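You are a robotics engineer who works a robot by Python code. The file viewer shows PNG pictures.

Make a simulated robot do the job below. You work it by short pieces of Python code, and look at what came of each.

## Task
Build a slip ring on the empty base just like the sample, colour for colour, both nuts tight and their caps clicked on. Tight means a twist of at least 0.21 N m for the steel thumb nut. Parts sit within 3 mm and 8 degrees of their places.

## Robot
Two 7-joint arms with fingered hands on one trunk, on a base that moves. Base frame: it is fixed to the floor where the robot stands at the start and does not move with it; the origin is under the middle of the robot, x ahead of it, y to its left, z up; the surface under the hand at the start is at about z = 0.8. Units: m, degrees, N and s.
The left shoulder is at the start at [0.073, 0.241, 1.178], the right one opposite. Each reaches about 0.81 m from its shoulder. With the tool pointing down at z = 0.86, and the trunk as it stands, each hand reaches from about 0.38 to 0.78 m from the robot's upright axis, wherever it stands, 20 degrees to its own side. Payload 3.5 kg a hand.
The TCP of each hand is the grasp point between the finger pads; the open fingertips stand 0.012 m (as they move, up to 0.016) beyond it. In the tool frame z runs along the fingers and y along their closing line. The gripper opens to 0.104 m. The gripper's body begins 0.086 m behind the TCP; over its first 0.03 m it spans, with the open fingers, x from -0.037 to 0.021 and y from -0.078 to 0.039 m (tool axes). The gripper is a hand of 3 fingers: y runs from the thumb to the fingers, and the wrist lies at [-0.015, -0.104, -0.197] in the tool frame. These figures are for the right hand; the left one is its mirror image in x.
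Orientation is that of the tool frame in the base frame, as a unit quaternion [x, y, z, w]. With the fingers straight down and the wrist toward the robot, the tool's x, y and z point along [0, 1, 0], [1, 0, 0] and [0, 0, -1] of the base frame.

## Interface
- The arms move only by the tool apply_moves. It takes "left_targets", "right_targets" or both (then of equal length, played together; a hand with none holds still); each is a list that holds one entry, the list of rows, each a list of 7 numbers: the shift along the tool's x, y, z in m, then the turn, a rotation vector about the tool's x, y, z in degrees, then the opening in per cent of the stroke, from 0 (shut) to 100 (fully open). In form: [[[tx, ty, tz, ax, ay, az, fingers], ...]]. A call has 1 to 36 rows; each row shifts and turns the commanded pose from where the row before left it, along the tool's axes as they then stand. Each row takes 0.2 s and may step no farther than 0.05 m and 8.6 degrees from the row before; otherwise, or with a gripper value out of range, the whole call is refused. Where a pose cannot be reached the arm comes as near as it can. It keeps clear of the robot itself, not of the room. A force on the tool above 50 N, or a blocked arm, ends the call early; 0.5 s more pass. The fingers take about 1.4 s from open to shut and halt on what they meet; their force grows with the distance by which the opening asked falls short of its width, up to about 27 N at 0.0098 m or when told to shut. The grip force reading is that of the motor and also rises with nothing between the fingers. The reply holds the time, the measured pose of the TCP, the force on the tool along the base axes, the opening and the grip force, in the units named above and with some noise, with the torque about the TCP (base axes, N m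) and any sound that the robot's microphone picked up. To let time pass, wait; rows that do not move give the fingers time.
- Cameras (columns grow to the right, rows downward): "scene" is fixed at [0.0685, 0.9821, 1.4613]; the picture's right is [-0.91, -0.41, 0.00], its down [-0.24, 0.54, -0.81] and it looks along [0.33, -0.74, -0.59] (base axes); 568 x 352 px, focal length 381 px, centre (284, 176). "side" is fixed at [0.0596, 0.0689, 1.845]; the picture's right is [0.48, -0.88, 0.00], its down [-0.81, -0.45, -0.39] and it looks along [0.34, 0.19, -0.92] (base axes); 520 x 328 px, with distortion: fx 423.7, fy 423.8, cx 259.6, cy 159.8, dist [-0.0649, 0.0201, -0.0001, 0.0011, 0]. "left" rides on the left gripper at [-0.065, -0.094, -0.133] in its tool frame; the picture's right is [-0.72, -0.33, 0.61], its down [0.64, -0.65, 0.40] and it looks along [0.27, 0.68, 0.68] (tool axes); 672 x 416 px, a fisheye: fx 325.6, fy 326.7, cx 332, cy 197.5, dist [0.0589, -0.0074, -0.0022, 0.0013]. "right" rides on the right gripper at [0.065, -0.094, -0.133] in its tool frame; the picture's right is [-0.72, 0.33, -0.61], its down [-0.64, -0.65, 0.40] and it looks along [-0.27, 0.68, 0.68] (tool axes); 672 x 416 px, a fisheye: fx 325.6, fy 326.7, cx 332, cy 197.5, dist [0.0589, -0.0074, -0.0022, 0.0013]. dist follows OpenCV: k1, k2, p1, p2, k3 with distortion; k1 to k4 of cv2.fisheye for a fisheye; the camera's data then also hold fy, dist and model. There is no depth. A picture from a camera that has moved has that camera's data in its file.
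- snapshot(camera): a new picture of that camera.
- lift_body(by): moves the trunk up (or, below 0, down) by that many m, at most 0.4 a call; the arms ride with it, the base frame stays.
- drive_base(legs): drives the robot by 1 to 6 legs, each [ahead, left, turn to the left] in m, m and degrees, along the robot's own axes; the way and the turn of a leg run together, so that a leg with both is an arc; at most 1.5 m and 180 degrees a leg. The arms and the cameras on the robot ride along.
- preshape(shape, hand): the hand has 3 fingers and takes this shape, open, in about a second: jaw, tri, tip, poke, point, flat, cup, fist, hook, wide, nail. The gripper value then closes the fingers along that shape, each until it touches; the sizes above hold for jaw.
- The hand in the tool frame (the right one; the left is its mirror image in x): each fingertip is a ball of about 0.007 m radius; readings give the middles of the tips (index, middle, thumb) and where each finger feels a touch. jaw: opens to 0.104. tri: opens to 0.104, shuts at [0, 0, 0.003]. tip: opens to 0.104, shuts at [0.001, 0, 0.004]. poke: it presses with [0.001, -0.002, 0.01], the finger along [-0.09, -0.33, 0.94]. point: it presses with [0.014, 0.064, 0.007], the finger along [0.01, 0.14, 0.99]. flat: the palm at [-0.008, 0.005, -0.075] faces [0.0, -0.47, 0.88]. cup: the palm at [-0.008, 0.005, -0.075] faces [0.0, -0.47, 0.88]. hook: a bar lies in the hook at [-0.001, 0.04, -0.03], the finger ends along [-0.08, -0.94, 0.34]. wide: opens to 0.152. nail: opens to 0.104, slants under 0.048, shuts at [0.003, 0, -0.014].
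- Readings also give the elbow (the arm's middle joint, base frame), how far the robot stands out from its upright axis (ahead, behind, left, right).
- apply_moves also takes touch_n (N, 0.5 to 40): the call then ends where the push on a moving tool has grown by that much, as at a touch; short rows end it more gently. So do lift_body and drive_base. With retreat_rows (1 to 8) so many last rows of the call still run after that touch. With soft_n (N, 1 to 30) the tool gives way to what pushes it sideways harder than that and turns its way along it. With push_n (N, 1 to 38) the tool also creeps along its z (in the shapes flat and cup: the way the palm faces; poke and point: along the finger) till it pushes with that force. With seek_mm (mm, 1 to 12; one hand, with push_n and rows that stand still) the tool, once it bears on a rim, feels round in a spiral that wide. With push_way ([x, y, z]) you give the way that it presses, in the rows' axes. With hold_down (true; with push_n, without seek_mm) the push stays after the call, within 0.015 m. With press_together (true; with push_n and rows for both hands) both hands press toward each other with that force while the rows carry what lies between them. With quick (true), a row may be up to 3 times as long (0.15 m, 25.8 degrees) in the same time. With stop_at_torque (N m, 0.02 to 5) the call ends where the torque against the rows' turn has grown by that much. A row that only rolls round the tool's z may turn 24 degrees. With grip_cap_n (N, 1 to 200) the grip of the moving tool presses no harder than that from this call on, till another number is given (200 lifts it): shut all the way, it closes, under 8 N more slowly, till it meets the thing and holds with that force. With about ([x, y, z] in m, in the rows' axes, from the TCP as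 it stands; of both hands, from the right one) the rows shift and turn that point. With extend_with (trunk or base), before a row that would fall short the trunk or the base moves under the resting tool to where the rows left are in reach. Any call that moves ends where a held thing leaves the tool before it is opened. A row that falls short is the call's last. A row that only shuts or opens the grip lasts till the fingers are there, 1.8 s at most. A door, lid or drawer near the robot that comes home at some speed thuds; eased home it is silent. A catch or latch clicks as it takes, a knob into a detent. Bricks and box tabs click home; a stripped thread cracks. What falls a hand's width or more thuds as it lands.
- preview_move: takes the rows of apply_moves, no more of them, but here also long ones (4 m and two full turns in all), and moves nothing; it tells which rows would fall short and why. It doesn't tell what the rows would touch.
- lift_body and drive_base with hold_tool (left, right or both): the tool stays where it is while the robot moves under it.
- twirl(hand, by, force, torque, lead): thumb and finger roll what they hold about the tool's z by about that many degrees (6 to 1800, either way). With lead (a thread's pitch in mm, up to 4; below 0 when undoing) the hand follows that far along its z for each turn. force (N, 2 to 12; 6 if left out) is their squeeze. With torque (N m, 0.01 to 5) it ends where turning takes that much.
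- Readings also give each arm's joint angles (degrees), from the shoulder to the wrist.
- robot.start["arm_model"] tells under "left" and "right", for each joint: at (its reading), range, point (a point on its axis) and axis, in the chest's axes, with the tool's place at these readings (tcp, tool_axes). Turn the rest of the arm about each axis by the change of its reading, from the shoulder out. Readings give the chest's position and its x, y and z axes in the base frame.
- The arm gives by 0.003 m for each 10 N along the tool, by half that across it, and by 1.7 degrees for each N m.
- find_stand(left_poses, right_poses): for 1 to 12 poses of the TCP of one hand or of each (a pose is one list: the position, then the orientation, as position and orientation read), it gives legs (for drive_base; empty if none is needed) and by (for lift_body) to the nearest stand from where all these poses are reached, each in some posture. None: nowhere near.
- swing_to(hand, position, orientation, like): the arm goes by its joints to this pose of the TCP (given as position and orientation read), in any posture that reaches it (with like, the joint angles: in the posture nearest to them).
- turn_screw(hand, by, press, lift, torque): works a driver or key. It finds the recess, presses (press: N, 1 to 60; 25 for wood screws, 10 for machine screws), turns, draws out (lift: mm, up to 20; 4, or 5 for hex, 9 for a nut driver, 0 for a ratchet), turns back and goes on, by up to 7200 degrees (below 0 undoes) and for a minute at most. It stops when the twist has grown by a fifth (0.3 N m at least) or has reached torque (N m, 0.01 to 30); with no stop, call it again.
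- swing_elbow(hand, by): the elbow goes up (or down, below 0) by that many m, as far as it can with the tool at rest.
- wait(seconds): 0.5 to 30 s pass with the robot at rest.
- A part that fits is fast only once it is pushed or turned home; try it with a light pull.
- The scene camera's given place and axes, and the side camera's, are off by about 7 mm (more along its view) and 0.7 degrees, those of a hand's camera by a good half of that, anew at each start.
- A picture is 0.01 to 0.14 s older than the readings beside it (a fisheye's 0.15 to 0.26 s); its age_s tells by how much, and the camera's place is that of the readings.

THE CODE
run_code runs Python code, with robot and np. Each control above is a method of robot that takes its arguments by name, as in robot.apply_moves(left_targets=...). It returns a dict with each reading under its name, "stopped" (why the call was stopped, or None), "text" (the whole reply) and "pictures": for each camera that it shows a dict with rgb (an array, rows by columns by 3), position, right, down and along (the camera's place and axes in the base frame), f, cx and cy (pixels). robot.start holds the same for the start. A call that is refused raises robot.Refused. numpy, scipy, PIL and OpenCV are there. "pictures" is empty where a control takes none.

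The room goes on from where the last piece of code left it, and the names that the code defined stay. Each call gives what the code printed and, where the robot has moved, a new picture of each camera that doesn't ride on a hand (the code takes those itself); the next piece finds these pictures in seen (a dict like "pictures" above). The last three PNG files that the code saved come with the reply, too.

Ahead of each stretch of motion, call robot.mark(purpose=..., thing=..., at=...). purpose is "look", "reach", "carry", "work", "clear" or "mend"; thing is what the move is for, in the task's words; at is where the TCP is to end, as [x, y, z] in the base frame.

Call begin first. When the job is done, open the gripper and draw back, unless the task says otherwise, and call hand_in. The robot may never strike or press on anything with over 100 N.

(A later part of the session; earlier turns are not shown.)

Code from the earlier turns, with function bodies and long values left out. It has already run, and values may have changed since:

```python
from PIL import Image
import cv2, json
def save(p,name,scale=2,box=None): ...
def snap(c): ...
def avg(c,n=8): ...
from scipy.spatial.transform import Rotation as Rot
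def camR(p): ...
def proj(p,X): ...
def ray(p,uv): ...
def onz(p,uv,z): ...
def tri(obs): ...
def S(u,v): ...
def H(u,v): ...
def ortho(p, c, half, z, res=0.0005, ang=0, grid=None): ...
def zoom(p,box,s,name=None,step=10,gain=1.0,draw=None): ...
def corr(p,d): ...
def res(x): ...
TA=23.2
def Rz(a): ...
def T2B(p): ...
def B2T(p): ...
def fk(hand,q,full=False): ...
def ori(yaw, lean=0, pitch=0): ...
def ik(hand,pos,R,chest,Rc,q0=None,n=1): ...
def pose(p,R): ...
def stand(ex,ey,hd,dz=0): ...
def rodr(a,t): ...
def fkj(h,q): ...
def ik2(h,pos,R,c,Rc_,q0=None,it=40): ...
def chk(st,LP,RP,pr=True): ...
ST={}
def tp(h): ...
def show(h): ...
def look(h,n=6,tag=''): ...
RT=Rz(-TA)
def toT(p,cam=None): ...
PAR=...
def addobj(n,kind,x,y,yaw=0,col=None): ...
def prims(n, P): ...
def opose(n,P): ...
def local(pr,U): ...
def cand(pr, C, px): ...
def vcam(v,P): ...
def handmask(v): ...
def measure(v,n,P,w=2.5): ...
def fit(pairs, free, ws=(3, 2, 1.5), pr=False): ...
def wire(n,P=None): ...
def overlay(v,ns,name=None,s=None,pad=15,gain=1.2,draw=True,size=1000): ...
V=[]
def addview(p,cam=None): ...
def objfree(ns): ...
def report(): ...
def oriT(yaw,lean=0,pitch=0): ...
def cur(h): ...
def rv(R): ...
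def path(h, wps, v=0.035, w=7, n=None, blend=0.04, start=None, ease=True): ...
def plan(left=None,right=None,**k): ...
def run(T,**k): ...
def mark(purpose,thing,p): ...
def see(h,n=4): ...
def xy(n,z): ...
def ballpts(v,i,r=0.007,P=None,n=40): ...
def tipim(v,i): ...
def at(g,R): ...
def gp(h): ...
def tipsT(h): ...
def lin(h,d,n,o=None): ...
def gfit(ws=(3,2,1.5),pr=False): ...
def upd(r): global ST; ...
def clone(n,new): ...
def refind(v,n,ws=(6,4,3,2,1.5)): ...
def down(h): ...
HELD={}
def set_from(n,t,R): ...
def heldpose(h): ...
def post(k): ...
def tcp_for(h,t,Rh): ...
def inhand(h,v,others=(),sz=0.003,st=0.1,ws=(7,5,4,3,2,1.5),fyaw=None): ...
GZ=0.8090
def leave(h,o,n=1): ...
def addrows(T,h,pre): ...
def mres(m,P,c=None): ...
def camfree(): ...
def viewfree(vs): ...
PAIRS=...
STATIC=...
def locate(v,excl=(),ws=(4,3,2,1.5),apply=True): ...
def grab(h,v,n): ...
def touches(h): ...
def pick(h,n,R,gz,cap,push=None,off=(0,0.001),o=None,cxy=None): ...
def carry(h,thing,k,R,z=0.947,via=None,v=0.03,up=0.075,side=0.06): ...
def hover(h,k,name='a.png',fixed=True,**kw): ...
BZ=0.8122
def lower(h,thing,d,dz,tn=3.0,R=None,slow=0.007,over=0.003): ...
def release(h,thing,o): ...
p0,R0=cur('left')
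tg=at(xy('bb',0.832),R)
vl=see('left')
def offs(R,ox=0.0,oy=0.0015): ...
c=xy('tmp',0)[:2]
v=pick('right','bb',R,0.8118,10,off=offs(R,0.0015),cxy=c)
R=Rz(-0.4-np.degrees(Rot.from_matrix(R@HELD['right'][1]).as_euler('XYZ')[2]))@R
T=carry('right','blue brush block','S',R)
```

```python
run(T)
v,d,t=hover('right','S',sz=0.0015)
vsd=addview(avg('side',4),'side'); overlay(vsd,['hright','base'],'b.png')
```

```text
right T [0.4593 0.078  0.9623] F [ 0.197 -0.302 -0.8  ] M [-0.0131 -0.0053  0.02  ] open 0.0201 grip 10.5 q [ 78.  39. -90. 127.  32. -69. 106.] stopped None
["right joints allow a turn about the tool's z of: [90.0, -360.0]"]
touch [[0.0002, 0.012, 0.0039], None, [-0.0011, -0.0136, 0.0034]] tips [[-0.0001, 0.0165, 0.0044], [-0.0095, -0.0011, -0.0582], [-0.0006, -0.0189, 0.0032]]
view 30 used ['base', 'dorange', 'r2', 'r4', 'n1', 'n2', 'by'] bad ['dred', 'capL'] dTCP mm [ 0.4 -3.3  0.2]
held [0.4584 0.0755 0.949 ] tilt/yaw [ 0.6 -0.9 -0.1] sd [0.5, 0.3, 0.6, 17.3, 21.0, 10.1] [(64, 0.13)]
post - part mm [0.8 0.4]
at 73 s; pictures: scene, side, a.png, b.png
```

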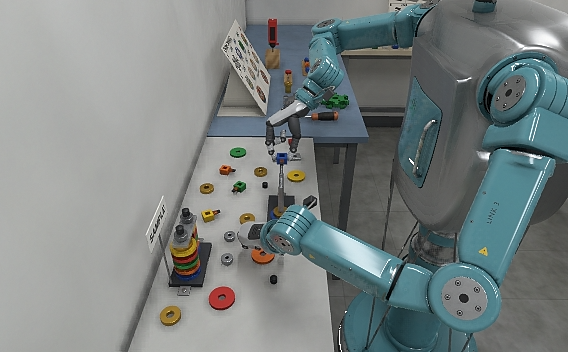

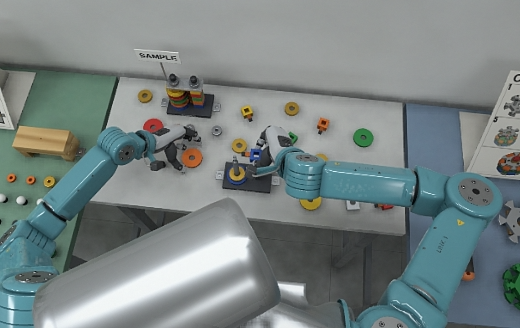

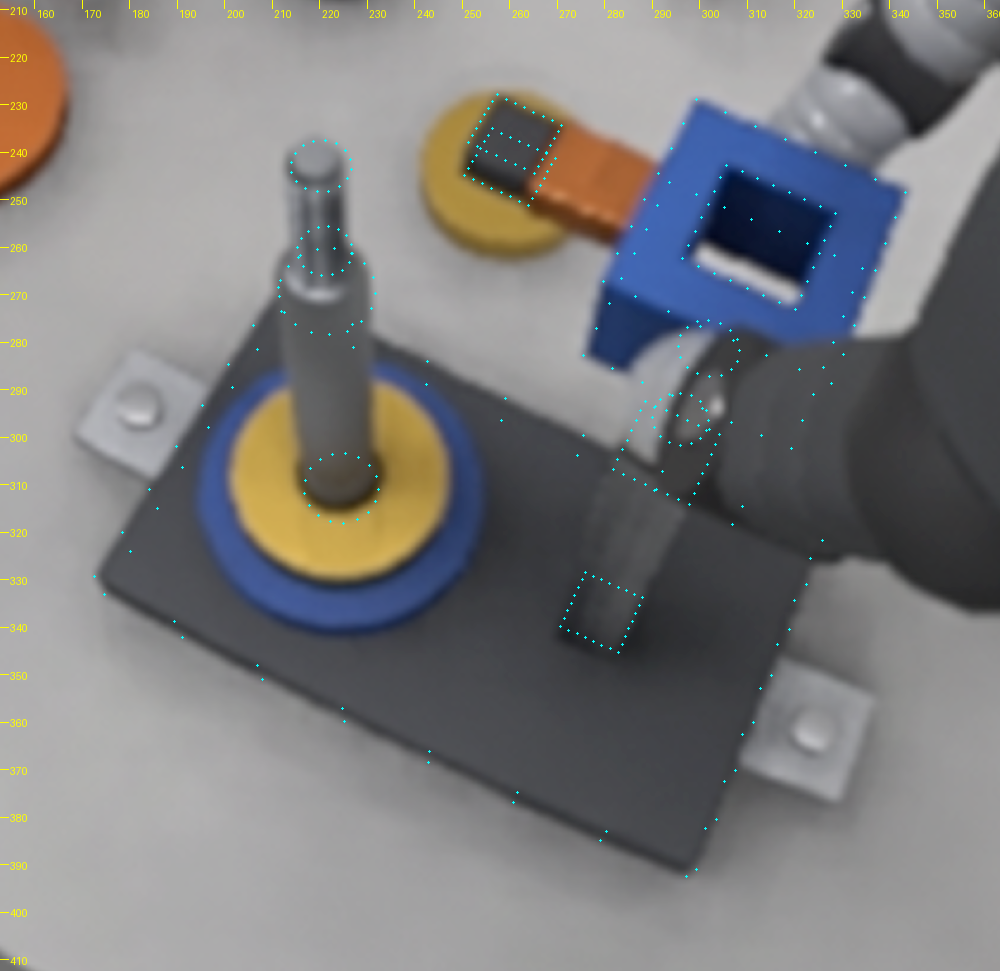

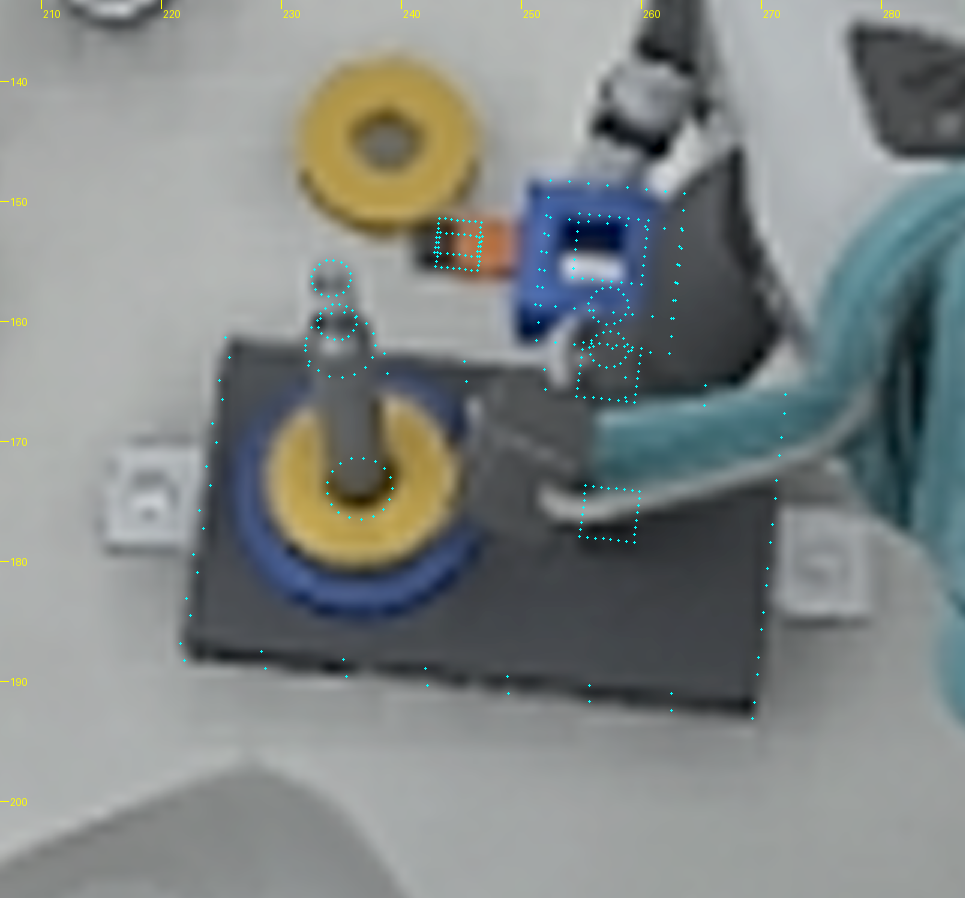

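```python
vsc=addview(avg('scene',6),'scene'); vsd=addview(avg('side',6),'side')
clone('hright','hb1'); PAR['hb1.y']+=0.002
addobj('hd1','disc',0.4603,0.130,0,'blue'); PAR['hd1.z']=0.9395-PAR['tz']
FULL=['hb1','hd1']
_of=objfree
def objfree(ns):
    f=_of(ns)
    for n in ns:
        if n in FULL: f[n+'.z']=(None,0.01); f[n+'.rx']=(0,0.05); f[n+'.ry']=(0,0.05)
    return f
for j in range(6): PAR['v30.%d'%j]=0
PAIRS+=[(V[30],n) for n in ['base','dorange','r2','n1','n2','by','hb1']]+[(vsc,'hb1'),(vsd,'hb1'),(V[16],'hd1'),(V[17],'hd1'),(V[18],'hd1')]+[(V[27],n) for n in ['dgreen','bo','bb']]+[(V[28],n) for n in ['base','dorange','r2','r3','n2','bo','bg','by','plate','dyellow']]
M,sd=gfit((5,4,3,2,1.5)); report(); print(sd['base.x'],sd['base.y'],post('S'),opose('hb1',PAR)[0],opose('hd1',PAR)[0],post('R'))
for w in V:
    if 'v%d.0'%w['id'] in PAR: print(w['id'],np.array([PAR['v%d.%d'%(w['id'],j)]*1000 for j in range(6)]).round(2))
zoom(V[30],(0,0,400,416),2.8,'a.png',draw=[proj(vcam(V[30],PAR),wire(n)) for n in STATIC+['hb1']]); overlay(vsd,['hb1','base'],'b.png'); overlay(vsc,['hb1','base'],'c.png')
```

```text
{'tz': (800.8, np.float64(0.4)), 'dR': (26.9, np.float64(0.1)), 'dH': (7.5, np.float64(0.2)), 'dr': (7.6, np.float64(0.1)), 'rR': (19.7, np.float64(0.1)), 'rH': (9.6, np.float64(0.2)), 'rr': (8.0, np.float64(0.1)), 'bW': (12.8, np.float64(0.1)), 'bH': (18.2, np.float64(0.2)), 'bh': (6.5, np.float64(0.1)), 'bL': (32.8, np.float64(0.1)), 'bw': (4.0, 0), 'baseW': (35.6, np.float64(0.1)), 'baseL': (61.8, np.float64(0.1)), 'baseH': (11.2, np.float64(0.2)), 'pr': (7.0, np.float64(0.1)), 'ps': (5.8, np.float64(0.0)), 'sr': (3.8, np.float64(0.0)), 'sp': (27.1, np.float64(0.1)), 'pH': (95.0, np.float64(2.0)), 'sH': (125.4, np.float64(0.2)), 'nR': (13.5, np.float64(0.1)), 'nH':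 (13.5, np.float64(0.3)), 'nr': (3.7, np.float64(0.2)), 'cR': (7.7, np.float64(0.1)), 'cH': (12.7, np.float64(0.3)), 'plW': (16.2, np.float64(0.2)), 'plL': (45.7, np.float64(0.1)), 'plH': (8.3, np.float64(0.3)), 'plr': (6.8, np.float64(0.4)), 'pls': (6.6, np.float64(0.3)), 'bev': (-0.7, np.float64(0.1)), 'zb': (1.2, np.float64(0.2)), 'zb2': (1.4, np.float64(0.3))}
scene [ 2.  -1.8 -7.4] [-1.05 -0.63 -0.27] -0.29
side [ 2.5  1.8 -0.4] [ 0.14 -0.18 -0.02] -0.21
left [ 1.8 -2.1 -0.5] [-0.02  0.21 -0.17] -0.28
right [6.4 1.7 4.6] [-0.14  0.08  0.04] -0.24
dblue 459.9 399.4 0.0; dorange 498.9 257.7 0.0; dgreen 604.5 -196.6 0.0; dred 578.2 379.7 0.0; dyellow 414.3 -62.1 0.0; r1 411.5 261.0 0.0; r2 545.9 136.7 0.0; r3 673.9 4.2 0.0; r4 523.2 -82.3 0.0; n1 580.6 276.4 0.0; n2 583.3 202.6 0.0; r5 674.0 422.7 0.0; bb 502.7 -258.2 -46.9; bo 632.3 -85.1 74.3; bg 578.5 -0.3 -31.2; br 421.3 -256.5 18.8; by 649.4 127.7 116.1; plate 444.0 -165.0 98.1; capL 471.6 332.9 0.0; capR 506.3 -11.7 0.0; base 457.9 104.4 -0.5; dblue2 422.0 471.2 0.0; tmp 504.0 -260.1 -45.9; hleft 458.4 129.9 4.7; hright 458.4 75.5 -0.1; hb1 456.8 75.9 -0.2; hd1 459.0 133.0 0.0
0.0007729982357217077 0.0006349913885744174 [0.4576 0.0773] [0.4568 0.0759 0.9496] [0.459  0.133  0.9399] [0.4581 0.1315]
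2 [ 0.6   0.36  0.27  0.56 -0.73 -0.91]
3 [-0.32  0.13  0.17  0.81  0.4  -0.59]
4 [-0.3   0.49  0.31  1.42  1.53 -0.9 ]
5 [-0.47 -0.45 -0.24 -0.45  0.96 -1.76]
8 [-0.54  0.34 -0.8  -0.37 -0.92  1.4 ]
9 [-0.54  0.6   0.51 -0.1   0.97  2.41]
11 [ 0.07  0.34  0.71  1.09 -0.13  0.24]
14 [-0.15 -0.88 -0.48  0.06  0.76 -0.03]
16 [-1.01  0.31 -0.65 -0.56  0.27 -0.89]
19 [ 0.99 -0.35  0.48  0.08 -0.47  1.01]
20 [ 0.54  0.21 -0.12  0.8   0.31 -0.89]
22 [-0.46 -0.54 -0.24 -2.09 -0.59  0.77]
23 [ 1.35 -0.09 -0.05 -0.39 -0.72 -1.66]
24 [ 0.89  0.58  0.14  0.06 -0.65 -1.44]
25 [-0.4   0.74 -0.52  1.94  0.3  -0.68]
26 [ 0.45 -1.12  0.38  0.89 -1.07  0.3 ]
27 [ 0.35 -0.89 -0.43 -1.81  0.59 -0.46]
28 [ 0.31 -0.36  0.51 -1.02  0.33 -0.08]
29 [ 0.81 -0.62  0.25 -1.03 -1.64 -0.83]
30 [ 1.19  0.66  0.14  1.31 -2.79  0.47]
at 73 s; pictures: a.png, b.png, c.png
```

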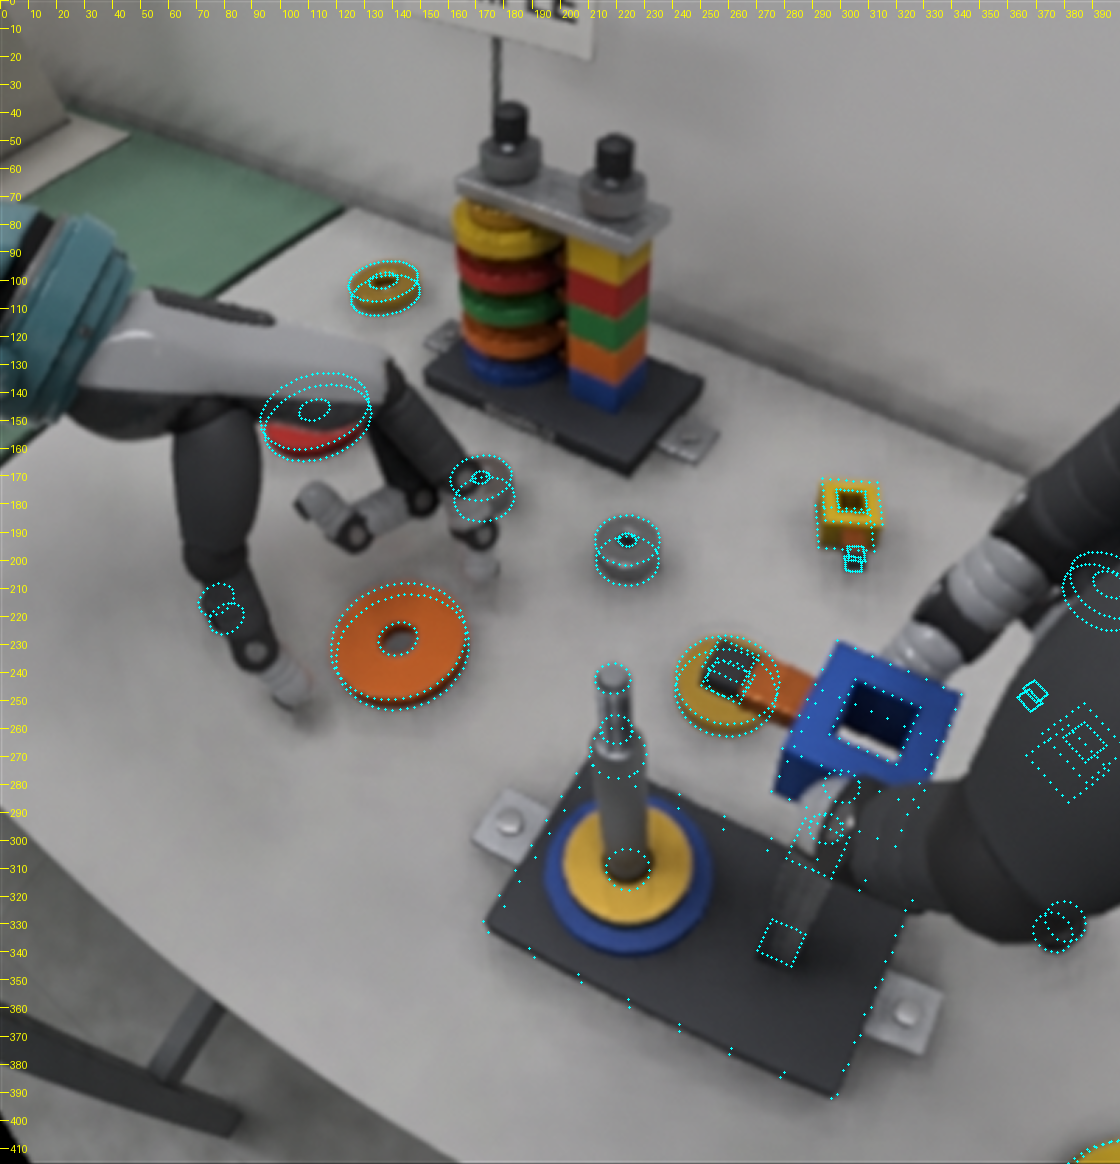

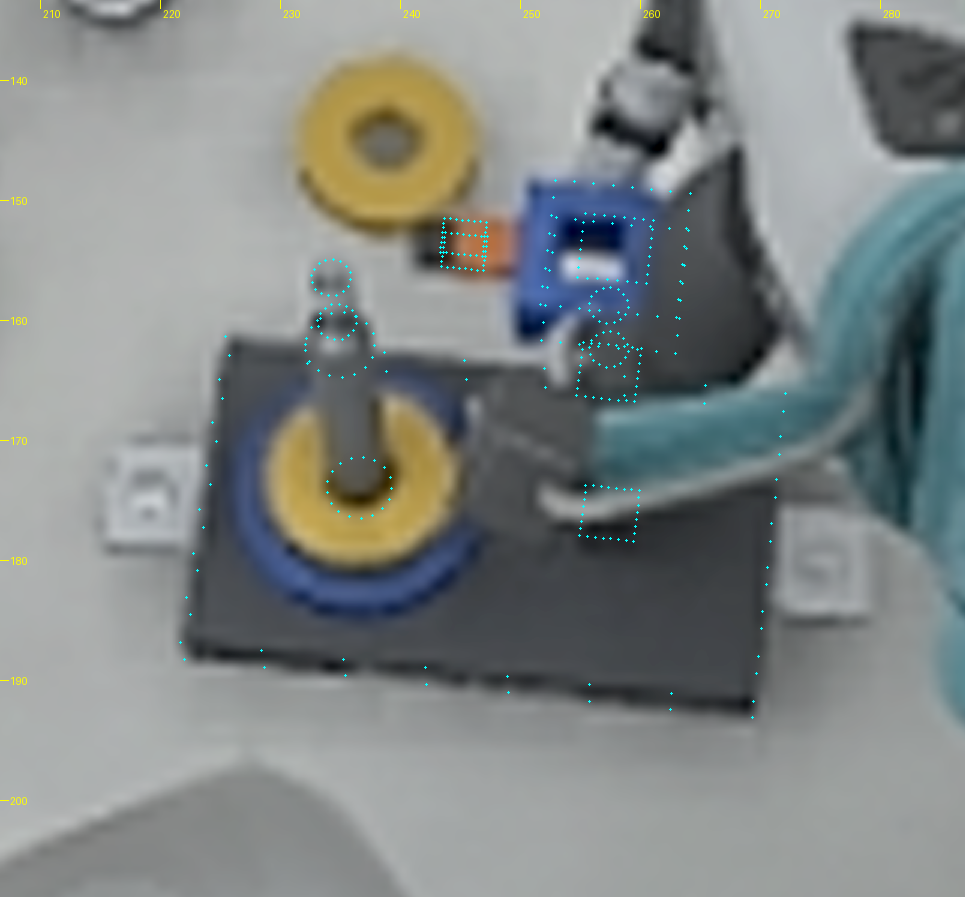

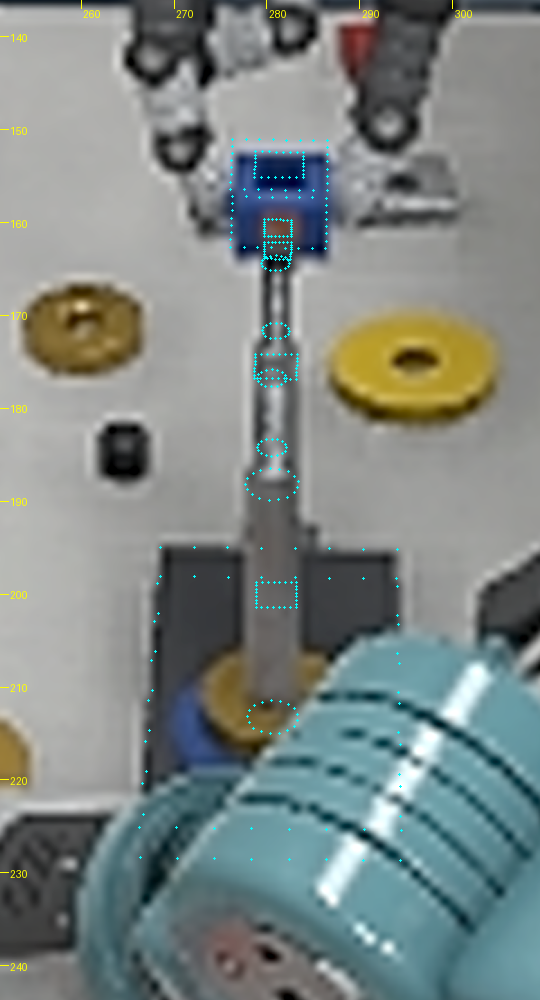

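```python
def shift(a,b,box):
    x0,y0,x1,y1=box; f=lambda p:p['rgb'][y0:y1,x0:x1].mean(2).astype(np.float32)
    return np.round(cv2.phaseCorrelate(f(a),f(b),cv2.createHanningWindow((x1-x0,y1-y0),cv2.CV_32F))[0],2)
p=snap('right'); print(p['age_s'],p['position'],RT.T@V[30]['position'],shift(V[30],p,(160,270,280,380)))
r=upd(robot.wait(seconds=0.5)); show('right')
p=snap('right'); print(p['age_s'],p['position'],shift(V[30],p,(160,270,280,380)))
```

```text
0.217 [0.3032 0.218  1.1113] [0.3032 0.218  1.1113] [0.03 0.  ]
right T [0.4591 0.0777 0.9624] F [-0.1051 -0.499  -0.4   ] M [-0.0144  0.0171  0.03  ] open 0.0201 grip 9.6 q [ 78.  39. -90. 127.  32. -69. 106.] stopped None
0.195 [0.3032 0.2177 1.1113] [5.46 1.61]
at 74 s; pictures: scene, side
```

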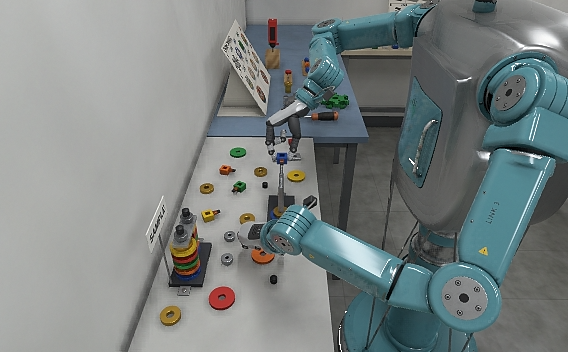

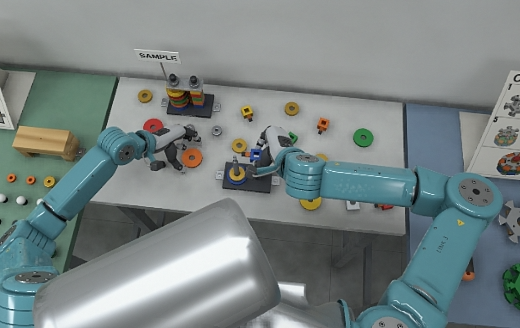

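```python
STALE={8,9,14,16,19,22,25,27,30}
def viewfree(vs):
    return {'v%d.%d'%(v['id'],j):(0,(0.003 if j<3 else 0.006) if v['id'] in STALE else (0.0005 if j<3 else 0.0015)) for v in vs if v['cam'] in('left','right') for j in range(6)}
v=see('right',6); v['skip']={'base':(2,4)}; vl=see('left',6)
PAIRS=[(a,n) for a,n in PAIRS if n!='hd1' and not(a['id']==30 and n=='hb1')]
PAIRS+=[(v,n) for n in ['base','dorange','r2','r5','n2','by','hb1']]
PAR['hb1.y']+=0.003; PAR['v%d.0'%v['id']]=-0.002
M,sd=gfit((5,4,3,2,1.5)); report(); print(sd['base.x'],sd['base.y'],post('S'),opose('hb1',PAR)[0],post('R'))
for w in V:
    if 'v%d.0'%w['id'] in PAR: print(w['id'],np.array([PAR['v%d.%d'%(w['id'],j)]*1000 for j in range(6)]).round(2))
overlay(v,['hb1','base'],'a.png'); overlay(vsd,['hb1','base'],'b.png')
Image.fromarray(np.vstack([np.hstack([tipim(v_,i) for v_ in vs for i in (0,2)]) for vs in [(V[11],V[28]),(V[3],V[5])]])).save('c.png')
```

```text
{'tz': (800.6, np.float64(0.5)), 'dR': (26.8, np.float64(0.1)), 'dH': (7.6, np.float64(0.2)), 'dr': (7.7, np.float64(0.1)), 'rR': (19.7, np.float64(0.1)), 'rH': (9.5, np.float64(0.2)), 'rr': (8.1, np.float64(0.1)), 'bW': (12.8, np.float64(0.1)), 'bH': (18.2, np.float64(0.2)), 'bh': (6.5, np.float64(0.1)), 'bL': (32.8, np.float64(0.1)), 'bw': (4.0, 0), 'baseW': (35.6, np.float64(0.1)), 'baseL': (61.7, np.float64(0.1)), 'baseH': (11.0, np.float64(0.2)), 'pr': (7.0, np.float64(0.1)), 'ps': (5.8, np.float64(0.0)), 'sr': (3.8, np.float64(0.0)), 'sp': (27.0, np.float64(0.1)), 'pH': (95.0, np.float64(2.0)), 'sH': (125.0, np.float64(0.3)), 'nR': (13.4, np.float64(0.1)), 'nH': (13.4, np.float64(0.3)), 'nr': (3.6, np.float64(0.2)), 'cR': (7.6, np.float64(0.1)), 'cH': (12.7, np.float64(0.3)), 'plW': (16.1, np.float64(0.2)), 'plL': (45.7, np.float64(0.1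)), 'plH': (8.4, np.float64(0.3)), 'plr': (6.9, np.float64(0.4)), 'pls': (6.5, np.float64(0.3)), 'bev': (-0.7, np.float64(0.1)), 'zb': (1.2, np.float64(0.2)), 'zb2': (1.3, np.float64(0.3))}
scene [ 2.  -2.3 -4.5] [-1.03 -0.6  -0.25] -0.26
side [5.1 3.3 3.1] [ 0.04 -0.07  0.02] -0.2
left [ 2.8 -2.5  1.1] [ 0.01  0.23 -0.15] -0.27
right [4.  1.6 5.5] [-0.14 -0.    0.06] -0.27
dblue 460.3 398.1 0.0; dorange 499.3 256.8 0.0; dgreen 605.1 -196.2 0.0; dred 578.3 378.6 0.0; dyellow 415.1 -62.3 0.0; r1 412.1 259.9 0.0; r2 546.2 136.1 0.0; r3 674.0 4.0 0.0; r4 523.7 -82.4 0.0; n1 580.8 275.5 0.0; n2 583.5 201.9 0.0; r5 673.9 421.4 0.0; bb 503.8 -258.0 -46.6; bo 632.5 -85.0 74.5; bg 578.9 -0.5 -31.1; br 422.3 -256.0 18.8; by 649.5 127.1 116.1; plate 444.9 -165.1 98.2; capL 472.0 331.8 0.0; capR 506.8 -12.0 0.0; base 458.5 103.6 -0.4; dblue2 422.5 469.6 0.0; tmp 504.0 -260.1 -45.9; hleft 458.4 129.9 4.7; hright 458.4 75.5 -0.1; hb1 456.6 79.8 -0.3; hd1 459.0 133.0 0.0
0.0011023989994732365 0.0007935738518007309 [0.4583 0.0766] [0.4566 0.0798 0.9486] [0.4587 0.1307]
2 [ 0.48  0.13  0.04  0.31 -0.69 -0.53]
3 [ 0.04  0.13  0.23  0.13 -0.44  0.15]
4 [-0.09  0.23  0.15  0.52  0.48 -0.39]
5 [ 0.18 -0.23 -0.33 -0.36 -0.33 -0.22]
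8 [-0.69  0.   -1.39 -0.2  -1.11  1.9 ]
9 [ 0.33  1.11  0.58 -3.43  2.21  5.19]
11 [ 0.05 -0.06  0.18  0.79 -0.11  0.36]
14 [ 0.09 -1.84 -1.47  1.37  1.81 -0.33]
16 [-1.82  0.83 -0.81 -1.7  -0.07  0.08]
19 [ 0.47 -0.45  0.36  0.08 -0.09  1.51]
20 [-0.07  0.16 -0.35  0.16  0.51 -0.3 ]
22 [-1.11 -0.87 -0.53 -2.43 -0.75  1.37]
23 [ 1.35 -0.09 -0.05 -0.39 -0.72 -1.66]
24 [ 0.89  0.58  0.14  0.06 -0.65 -1.44]
25 [-0.4   0.74 -0.52  1.94  0.3  -0.68]
26 [ 0.45 -1.12  0.38  0.89 -1.07  0.3 ]
27 [ 1.96 -1.38 -0.78 -2.11  2.43  2.24]
28 [-0.18 -0.49  0.14 -1.58  0.21  0.33]
29 [ 0.81 -0.62  0.25 -1.03 -1.64 -0.83]
30 [4.66 1.48 0.37 0.2  0.26 0.14]
34 [-0.28  0.12  0.28  0.32  0.46 -0.3 ]
at 74 s; pictures: a.png, b.png, c.png
```

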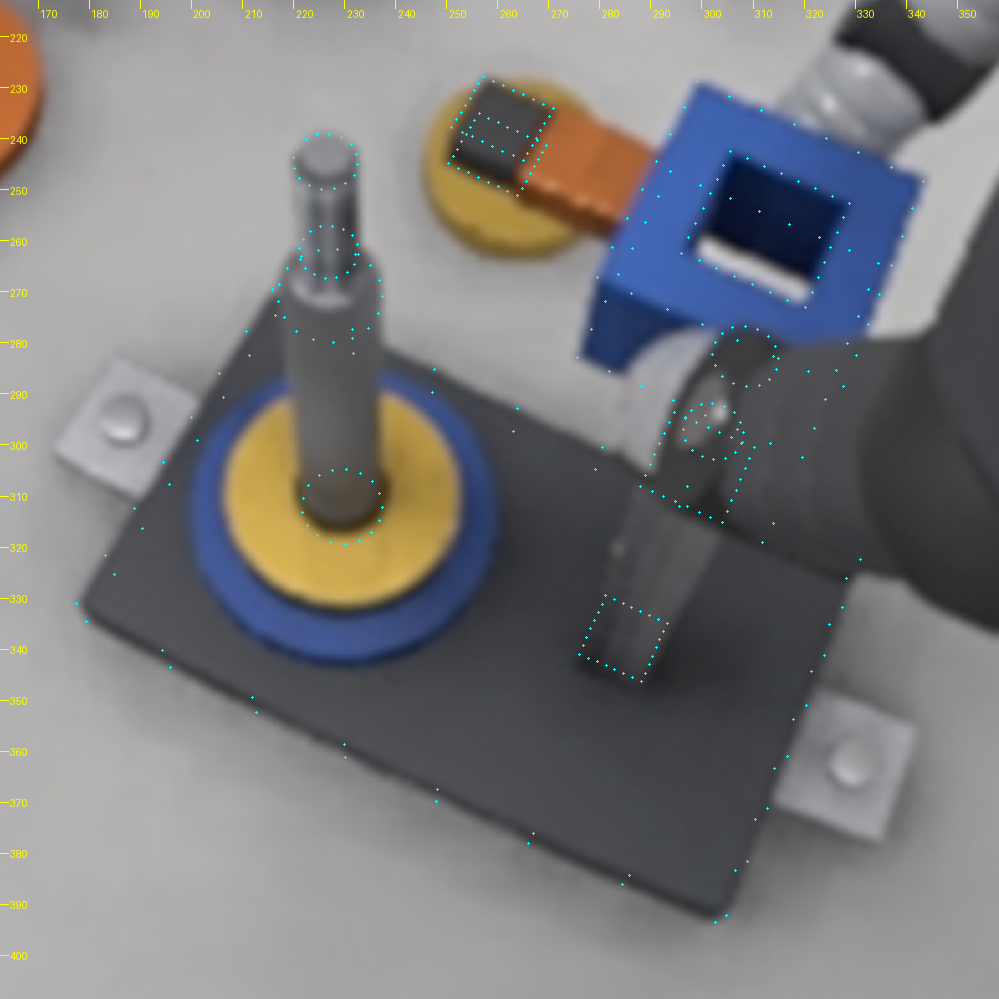

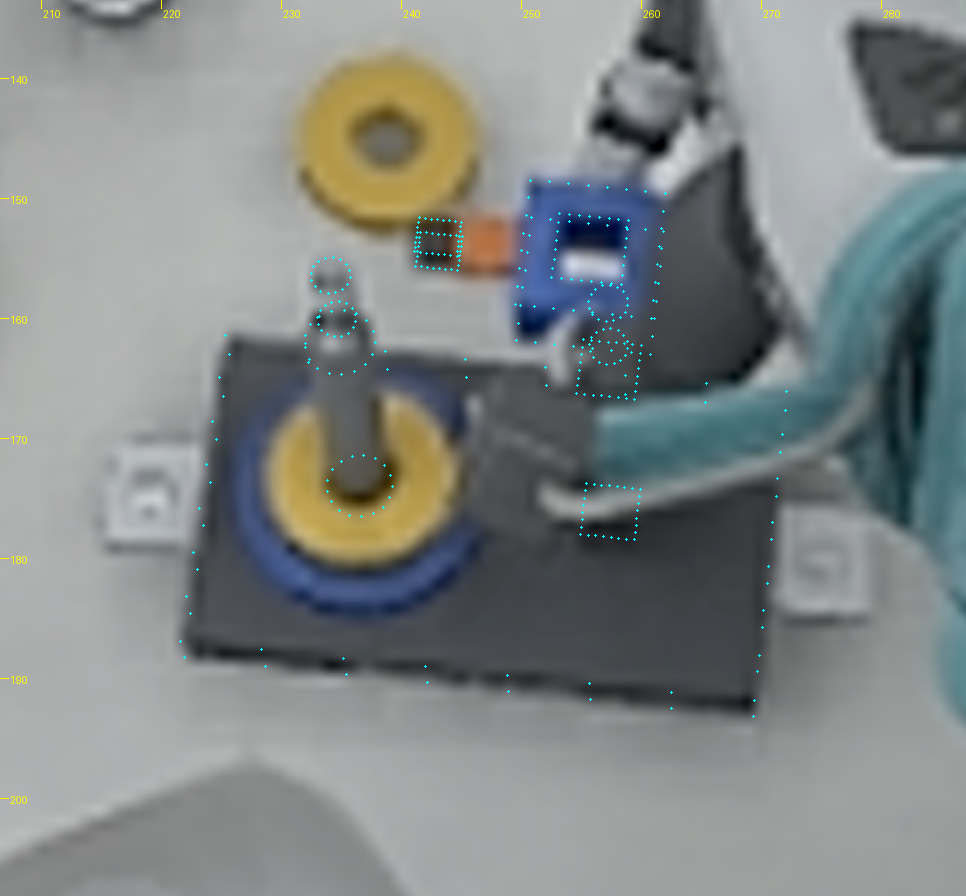

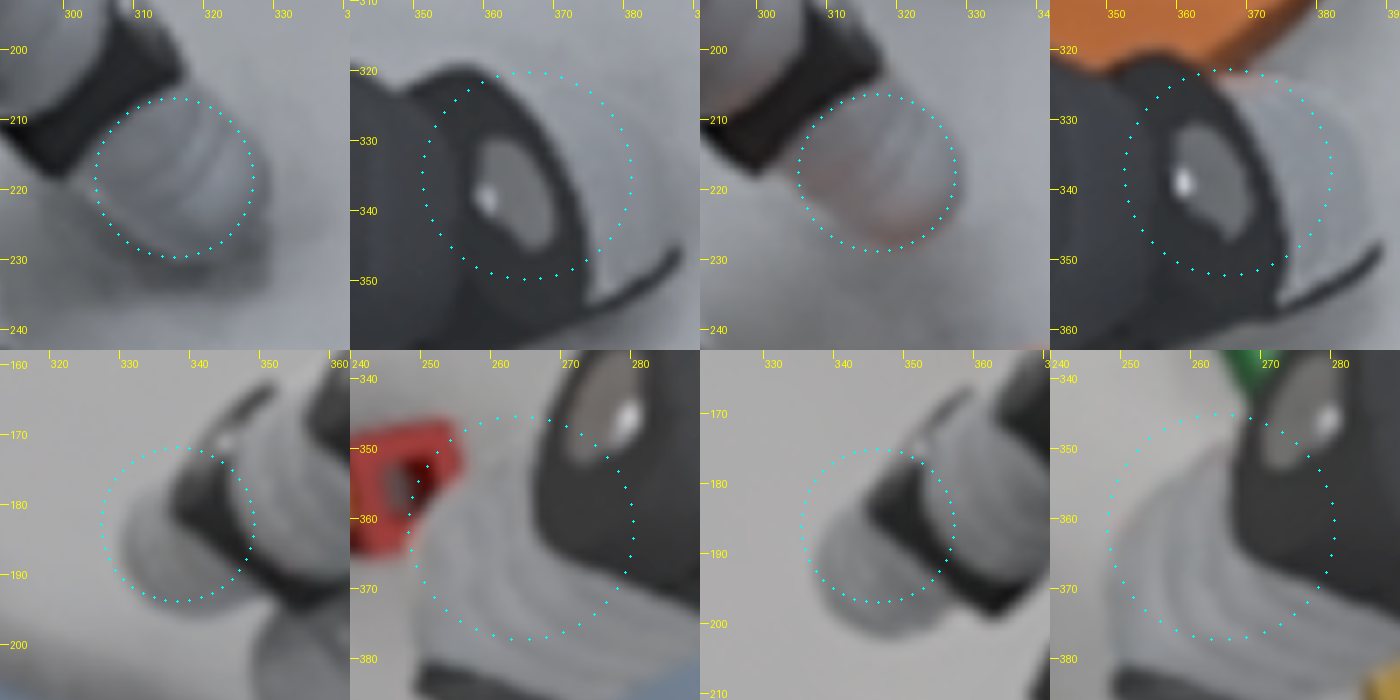

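```python
def plan(left=None,right=None,settle=2,**k):
    W={h:w for h,w in(('left',left),('right',right)) if w}
    n=k.pop('n',None) or max(len(path(h,w,**k)[0]) for h,w in W.items()); out={}
    for h,w in W.items():
        rows=path(h,w,n=n,**k)[0]; out[h+'_targets']=[rows+[[0]*6+[rows[-1][6]]]*settle]
    return out
locate(v,['dred','capL','n1']); t,Rr=opose('hb1',PAR); p,Rh=cur('right'); HELD['right']=(Rh.T@(t-p),Rh.T@Rr)
d=post('S')-t[:2]; print(d)
lower('right','blue brush block',d,t[2]-0.8125,tn=3.5)
```

```text
view 34 used ['base', 'dorange', 'r2', 'r4', 'n2', 'by'] bad [] dTCP mm [-0.   0.3 -0.3]
[ 0.0018 -0.0032]
right T [0.4607 0.0748 0.8259] F [ 0.9716 -1.2868  1.8   ] M [ 0.0302 -0.0565  0.01  ] open 0.0211 grip 10.2 q [ 62.  36. -96. 111.  11. -55. 110.] stopped stopped in row 34 (right hand): the force on the tool changed by as much as was asked; the commanded pose now lies on the row's line, as far along as the tool got
["right joints allow a turn about the tool's z of: [120.0, -340.0]", "stopped in row 34 (right hand): the force on the tool changed by as much as was asked; the commanded pose now lies on the row's line, as far along as the tool got"]
touch [[0.0003, 0.0122, 0.004], None, [0.0011, -0.0131, 0.0029]] tips [[-0.0001, 0.0165, 0.0044], [-0.0091, -0.003, -0.059], [0.0008, -0.0188, 0.0032]]
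part at [0.4582 0.0767 0.8124]
at 81 s; pictures: scene, side
```

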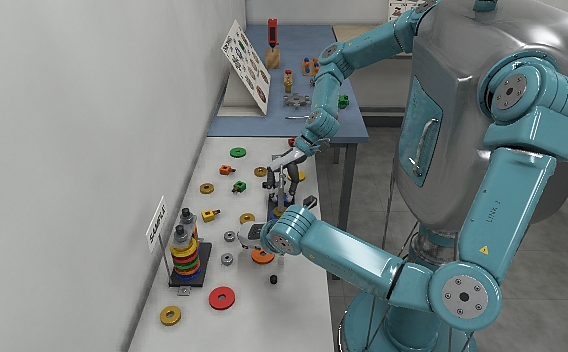

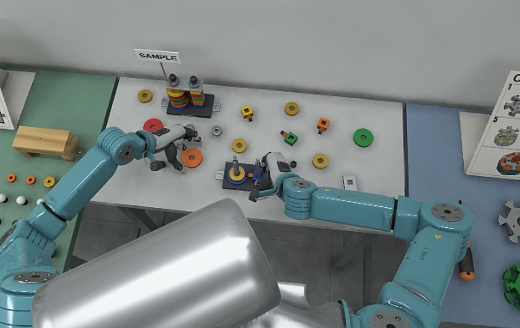

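```python
v=see('right'); overlay(v,['base'],'a.png',pad=10)
def stand(ex,ey,hd,dz=0.05):
    pit=np.radians(8.52-46.2*dz); R=Rz(TA+hd)
    return T2B([ex,ey,0])+R@np.array([0.0532-0.25*dz,0,1.1803+dz]), R@Rot.from_euler('y',pit).as_matrix()
print(stand(0.017,0.11,0.1),ST['chest position'])
def chk1(st,h,L,q0=[40,30,-50,80,50,-75,-20]):
    c,R=stand(*st); o=[]
    for p,Ro in L:
        q,e,mg,j,pts=ik2(h,T2B(p),Ro,c,R,q0,it=30); w=B2T(pts[5]); o.append(('%3d/%d'%(mg,j) if e<1 else ' X%3d'%e)+' w%.2f'%w[0])
    print(st,' | '.join(o))
L=[([.6325,-.085,.815],ori(74.5,-24)),([.6325,-.085,.815],ori(74.5,-10)),([.6495,.127,.815],ori(116,-10)),([.6495,.127,.815],ori(116,0)),([.674,.004,.815],ori(50,0)),([.458,.0766,.965],ori(0,-24))]
for st in [(0.017,0.11,0,0.05),(0.017,0.11,0,-0.05),(0.017,0.11,0,-0.1),(0.017,0.11,10,0.05),(0.017,0.11,20,0.05),(0.017,0.11,30,0.05),(0.017,0.11,40,0.05),(0.08,0.11,0,0.05),(0.1,0.11,0,0.05)]: chk1(st,'right',L)
```

```text
(array([0.0097, 0.1239, 1.2303]), array([[ 0.9131, -0.3955,  0.0994],
       [ 0.3932,  0.9184,  0.0428],
       [-0.1082,  0.    ,  0.9941]])) [0.0117, 0.1256, 1.2316]
(0.017, 0.11, 0, 0.05)  X 75 w0.62 |  X 32 w0.62 |  X120 w0.60 |  X 74 w0.60 |   9/4 w0.62 |  17/4 w0.35
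(0.017, 0.11, 0, -0.05)  X 28 w0.66 |  31/6 w0.65 |  X 79 w0.65 |  X 52 w0.65 |  39/2 w0.62 |   8/4 w0.35
(0.017, 0.11, 0, -0.1)  X  9 w0.68 |  29/6 w0.65 |  X 63 w0.67 |  X 35 w0.67 |  42/2 w0.62 |   8/4 w0.35
(0.017, 0.11, 10, 0.05)  X 40 w0.65 |  10/4 w0.65 |  X 75 w0.65 |  X 60 w0.64 |  46/2 w0.62 |   7/4 w0.35
(0.017, 0.11, 20, 0.05)  X 18 w0.68 |  41/6 w0.65 |  X 53 w0.68 |  X 25 w0.68 |  61/6 w0.62 |  X  7 w0.36
(0.017, 0.11, 30, 0.05)  25/4 w0.70 |  47/6 w0.65 |  X 22 w0.72 |  31/4 w0.71 |  63/4 w0.62 |  X 73 w0.39
(0.017, 0.11, 40, 0.05)  33/6 w0.70 |  39/5 w0.65 |  28/6 w0.74 |  38/6 w0.71 |  56/4 w0.62 |  X138 w0.40
(0.08, 0.11, 0, 0.05)  X 22 w0.67 |  39/6 w0.65 |  X 69 w0.66 |  X 46 w0.66 |  40/2 w0.62 |   4/4 w0.35
(0.1, 0.11, 0, 0.05)  X  7 w0.69 |  40/6 w0.65 |  X 58 w0.68 |  X 30 w0.68 |  43/2 w0.62 |   1/4 w0.35
at 81 s; pictures: a.png
```

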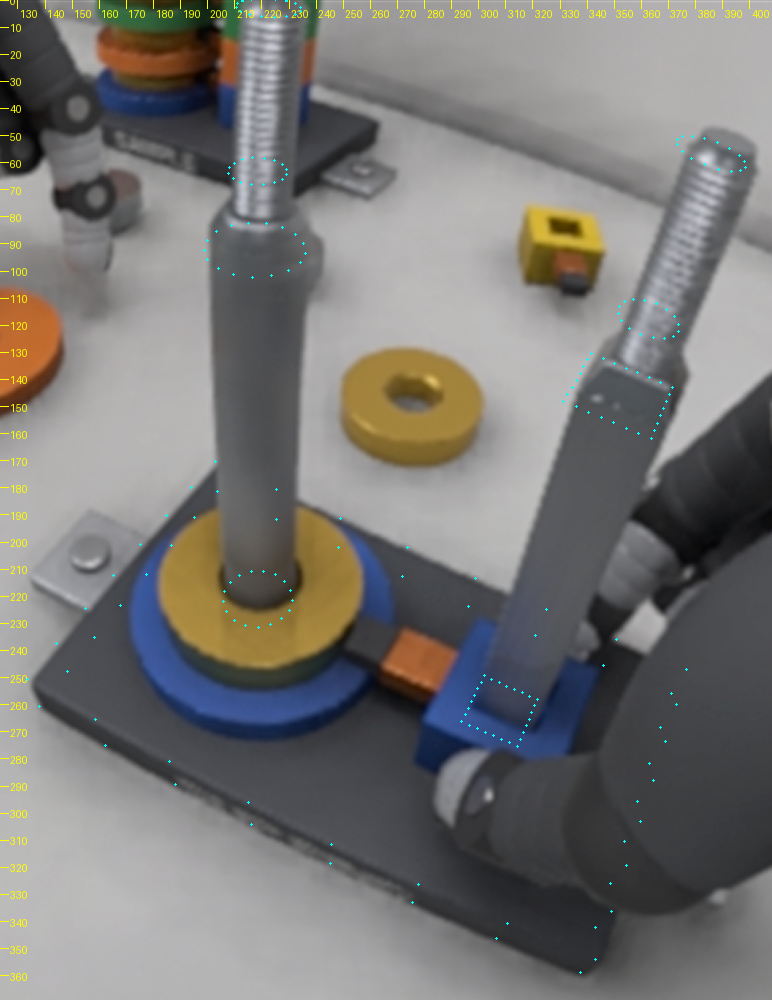

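```python
LR=[([.6325,-.085,.815],ori(74.5,-10)),([.6495,.127,.815],ori(116,20)),([.674,.004,.815],ori(50,0)),([.579,0,.815],ori(-31,-22)),([.422,-.256,.815],ori(19,-20)),([.458,.0766,.962],ori(0,-22)),([.458,.0766,.962],ori(0,-10)),([.458,.0766,.962],ori(0,20)),([.458,.104,.96],ori(0,0)),([.458,.131,.96],ori(30,0))]
LL=[([.674,.421,.815],ori(30,22)),([.578,.379,.815],ori(0,20)),([.546,.136,.815],ori(-40,25)),([.458,.131,.957],ori(-20,25)),([.458,.0766,.95],ori(-25,0))]
for st in [(0.017,0.11,0,0.05),(0.017,0.11,8,0.05),(0.017,0.08,10,0.05),(0.017,0.08,12,0.03),(0.017,0.06,14,0.03),(0.017,0.11,5,0.0),(0.04,0.08,5,0.03)]:
    chk1(st,'right',LR,[70,30,-80,110,40,-75,60]); chk1(st,'left',LL,[30,25,-35,110,35,-70,30])
for sub in [[0,2,3,4,5,6,8,9],[1,2,7,8,9]]:
    print(robot.find_stand(left_poses=[pose(*a) for a in (LL if 0 in sub else LL[3:])],right_poses=[pose(*LR[i]) for i in sub])['text'])
```

```text
(0.017, 0.11, 0, 0.05)  X 31 w0.62 |  X 48 w0.60 |   9/4 w0.62 |  46/6 w0.44 |  42/5 w0.35 |  17/4 w0.35 |  20/4 w0.35 |  23/6 w0.35 |  24/6 w0.35 |  29/4 w0.38
(0.017, 0.11, 0, 0.05)  46/2 w0.54 |  59/2 w0.47 |  39/2 w0.53 |  24/4 w0.39 |  24/6 w0.37
(0.017, 0.11, 8, 0.05)  X  6 w0.64 |  X 14 w0.63 |  46/4 w0.62 |  44/6 w0.44 |   6/5 w0.35 |  10/4 w0.35 |  13/4 w0.35 |  22/6 w0.35 |  21/4 w0.35 |  21/4 w0.38
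(0.017, 0.11, 8, 0.05)  36/2 w0.54 |  49/2 w0.47 |  27/2 w0.53 |  33/4 w0.39 |  28/2 w0.37
(0.017, 0.08, 10, 0.05)  20/4 w0.65 |  X 14 w0.63 |  49/4 w0.62 |  40/6 w0.44 |  38/4 w0.35 |  11/4 w0.35 |  14/4 w0.35 |  22/6 w0.35 |  23/6 w0.35 |  23/4 w0.38
(0.017, 0.08, 10, 0.05)  34/4 w0.54 |  49/2 w0.47 |  27/2 w0.53 |  33/4 w0.39 |  29/6 w0.37
(0.017, 0.08, 12, 0.03)  40/4 w0.65 |  28/4 w0.65 |  57/2 w0.62 |  37/6 w0.44 |  33/4 w0.35 |   6/4 w0.35 |  10/4 w0.35 |  23/6 w0.35 |  20/4 w0.35 |  20/4 w0.38
(0.017, 0.08, 12, 0.03)  34/2 w0.54 |  48/2 w0.47 |  27/2 w0.53 |  33/4 w0.39 |  29/6 w0.37
(0.017, 0.06, 14, 0.03)  46/4 w0.65 |  31/4 w0.65 |  58/2 w0.62 |  34/6 w0.44 |  30/4 w0.35 |   7/4 w0.35 |  11/4 w0.35 |  23/6 w0.35 |  21/4 w0.35 |  21/4 w0.38
(0.017, 0.06, 14, 0.03)  26/4 w0.54 |  46/2 w0.47 |  25/2 w0.53 |  34/4 w0.39 |  30/6 w0.37
(0.017, 0.11, 5, 0.0)  30/4 w0.65 |  22/4 w0.65 |  51/2 w0.62 |  36/6 w0.44 |  34/5 w0.35 |   7/4 w0.35 |  11/4 w0.35 |  24/6 w0.35 |  19/4 w0.35 |  20/4 w0.38
(0.017, 0.11, 5, 0.0)  44/2 w0.54 |  55/6 w0.47 |  36/2 w0.53 |  24/4 w0.39 |  25/6 w0.37
(0.04, 0.08, 5, 0.03)  38/4 w0.65 |  13/4 w0.65 |  48/2 w0.62 |  36/6 w0.44 |  32/4 w0.35 |   9/4 w0.35 |  13/4 w0.35 |  23/6 w0.35 |  23/4 w0.35 |  22/4 w0.38
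(0.04, 0.08, 5, 0.03)  46/2 w0.54 |  58/4 w0.47 |  40/2 w0.53 |  20/4 w0.39 |  23/6 w0.37
legs: []
by: -0.2
legs: [[0.0, 0.0, 15.0]]
by: -0.2
at 81 s; pictures: scene, side
```

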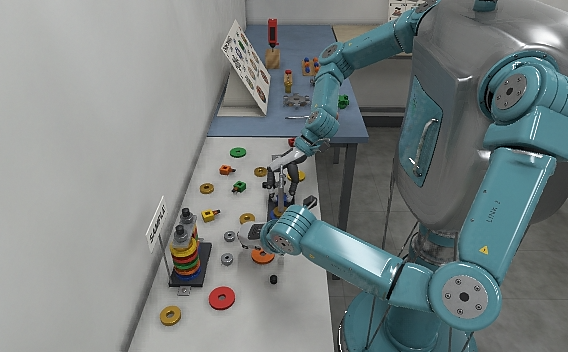

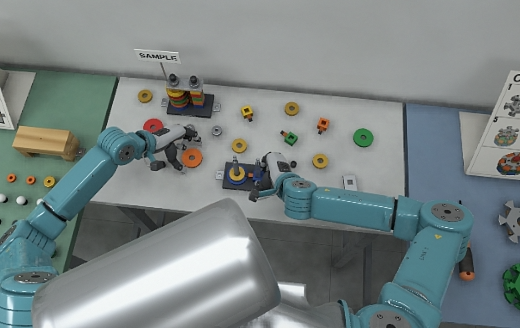

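```python
release('right','blue brush block',42)
p0,R0=cur('right'); R=oriT(74.5,-10); tg=at(xy('bo',0.875)-[0.085,0,0],R)
T=plan(right=[(p0+[0,-0.035,0.035],None,42),(tg,R,42)],v=0.03,settle=0); print(robot.preview_move(**T)['text'])
mark('reach','orange brush block',tg); run(T)
v=see('left'); locate(v,['dorange']); c,_=refind(v,'dorange'); print(gp('left'))
overlay(v,['tmp'],'a.png',pad=40); zoom(v,(420,0,672,280),4,'b.png')
```

```text
right T [0.4603 0.0745 0.8253] F [-0.4727 -0.3414  0.5   ] M [ 0.0039  0.0092 -0.02  ] open 0.0431 grip 0.1 q [ 62.  36. -96. 112.  11. -55. 110.] stopped None
["right joints allow a turn about the tool's z of: [120.0, -340.0]"]
every row is in reach
right fingertips at the last pose, as now bent (base frame): [[0.533, 0.165, 0.877], [0.555, 0.135, 0.926], [0.541, 0.107, 0.878]]
right T [ 0.5472 -0.0861  0.8812] F [-0.2889  0.3414 -0.1   ] M [ 0.0053 -0.0131 -0.01  ] open 0.043 grip 0.0 q [ 61.  35. -56.  66.  95. -74. -54.] stopped None
["right joints allow a turn about the tool's z of: [190.0, -30.0]"]
view 37 used ['base', 'dred', 'dyellow', 'r2', 'r3', 'n2', 'bo', 'bg', 'by', 'plate', 'capL'] bad [] dTCP mm [ 0.4 -0.4  0.6]
dorange seen at [0.4992 0.2569] shift mm [-0.1  0.1] yaw 0.0 n 63 res 0.20
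[0.5005 0.2552 0.8244]
at 87 s; pictures: scene, side, a.png, b.png
```

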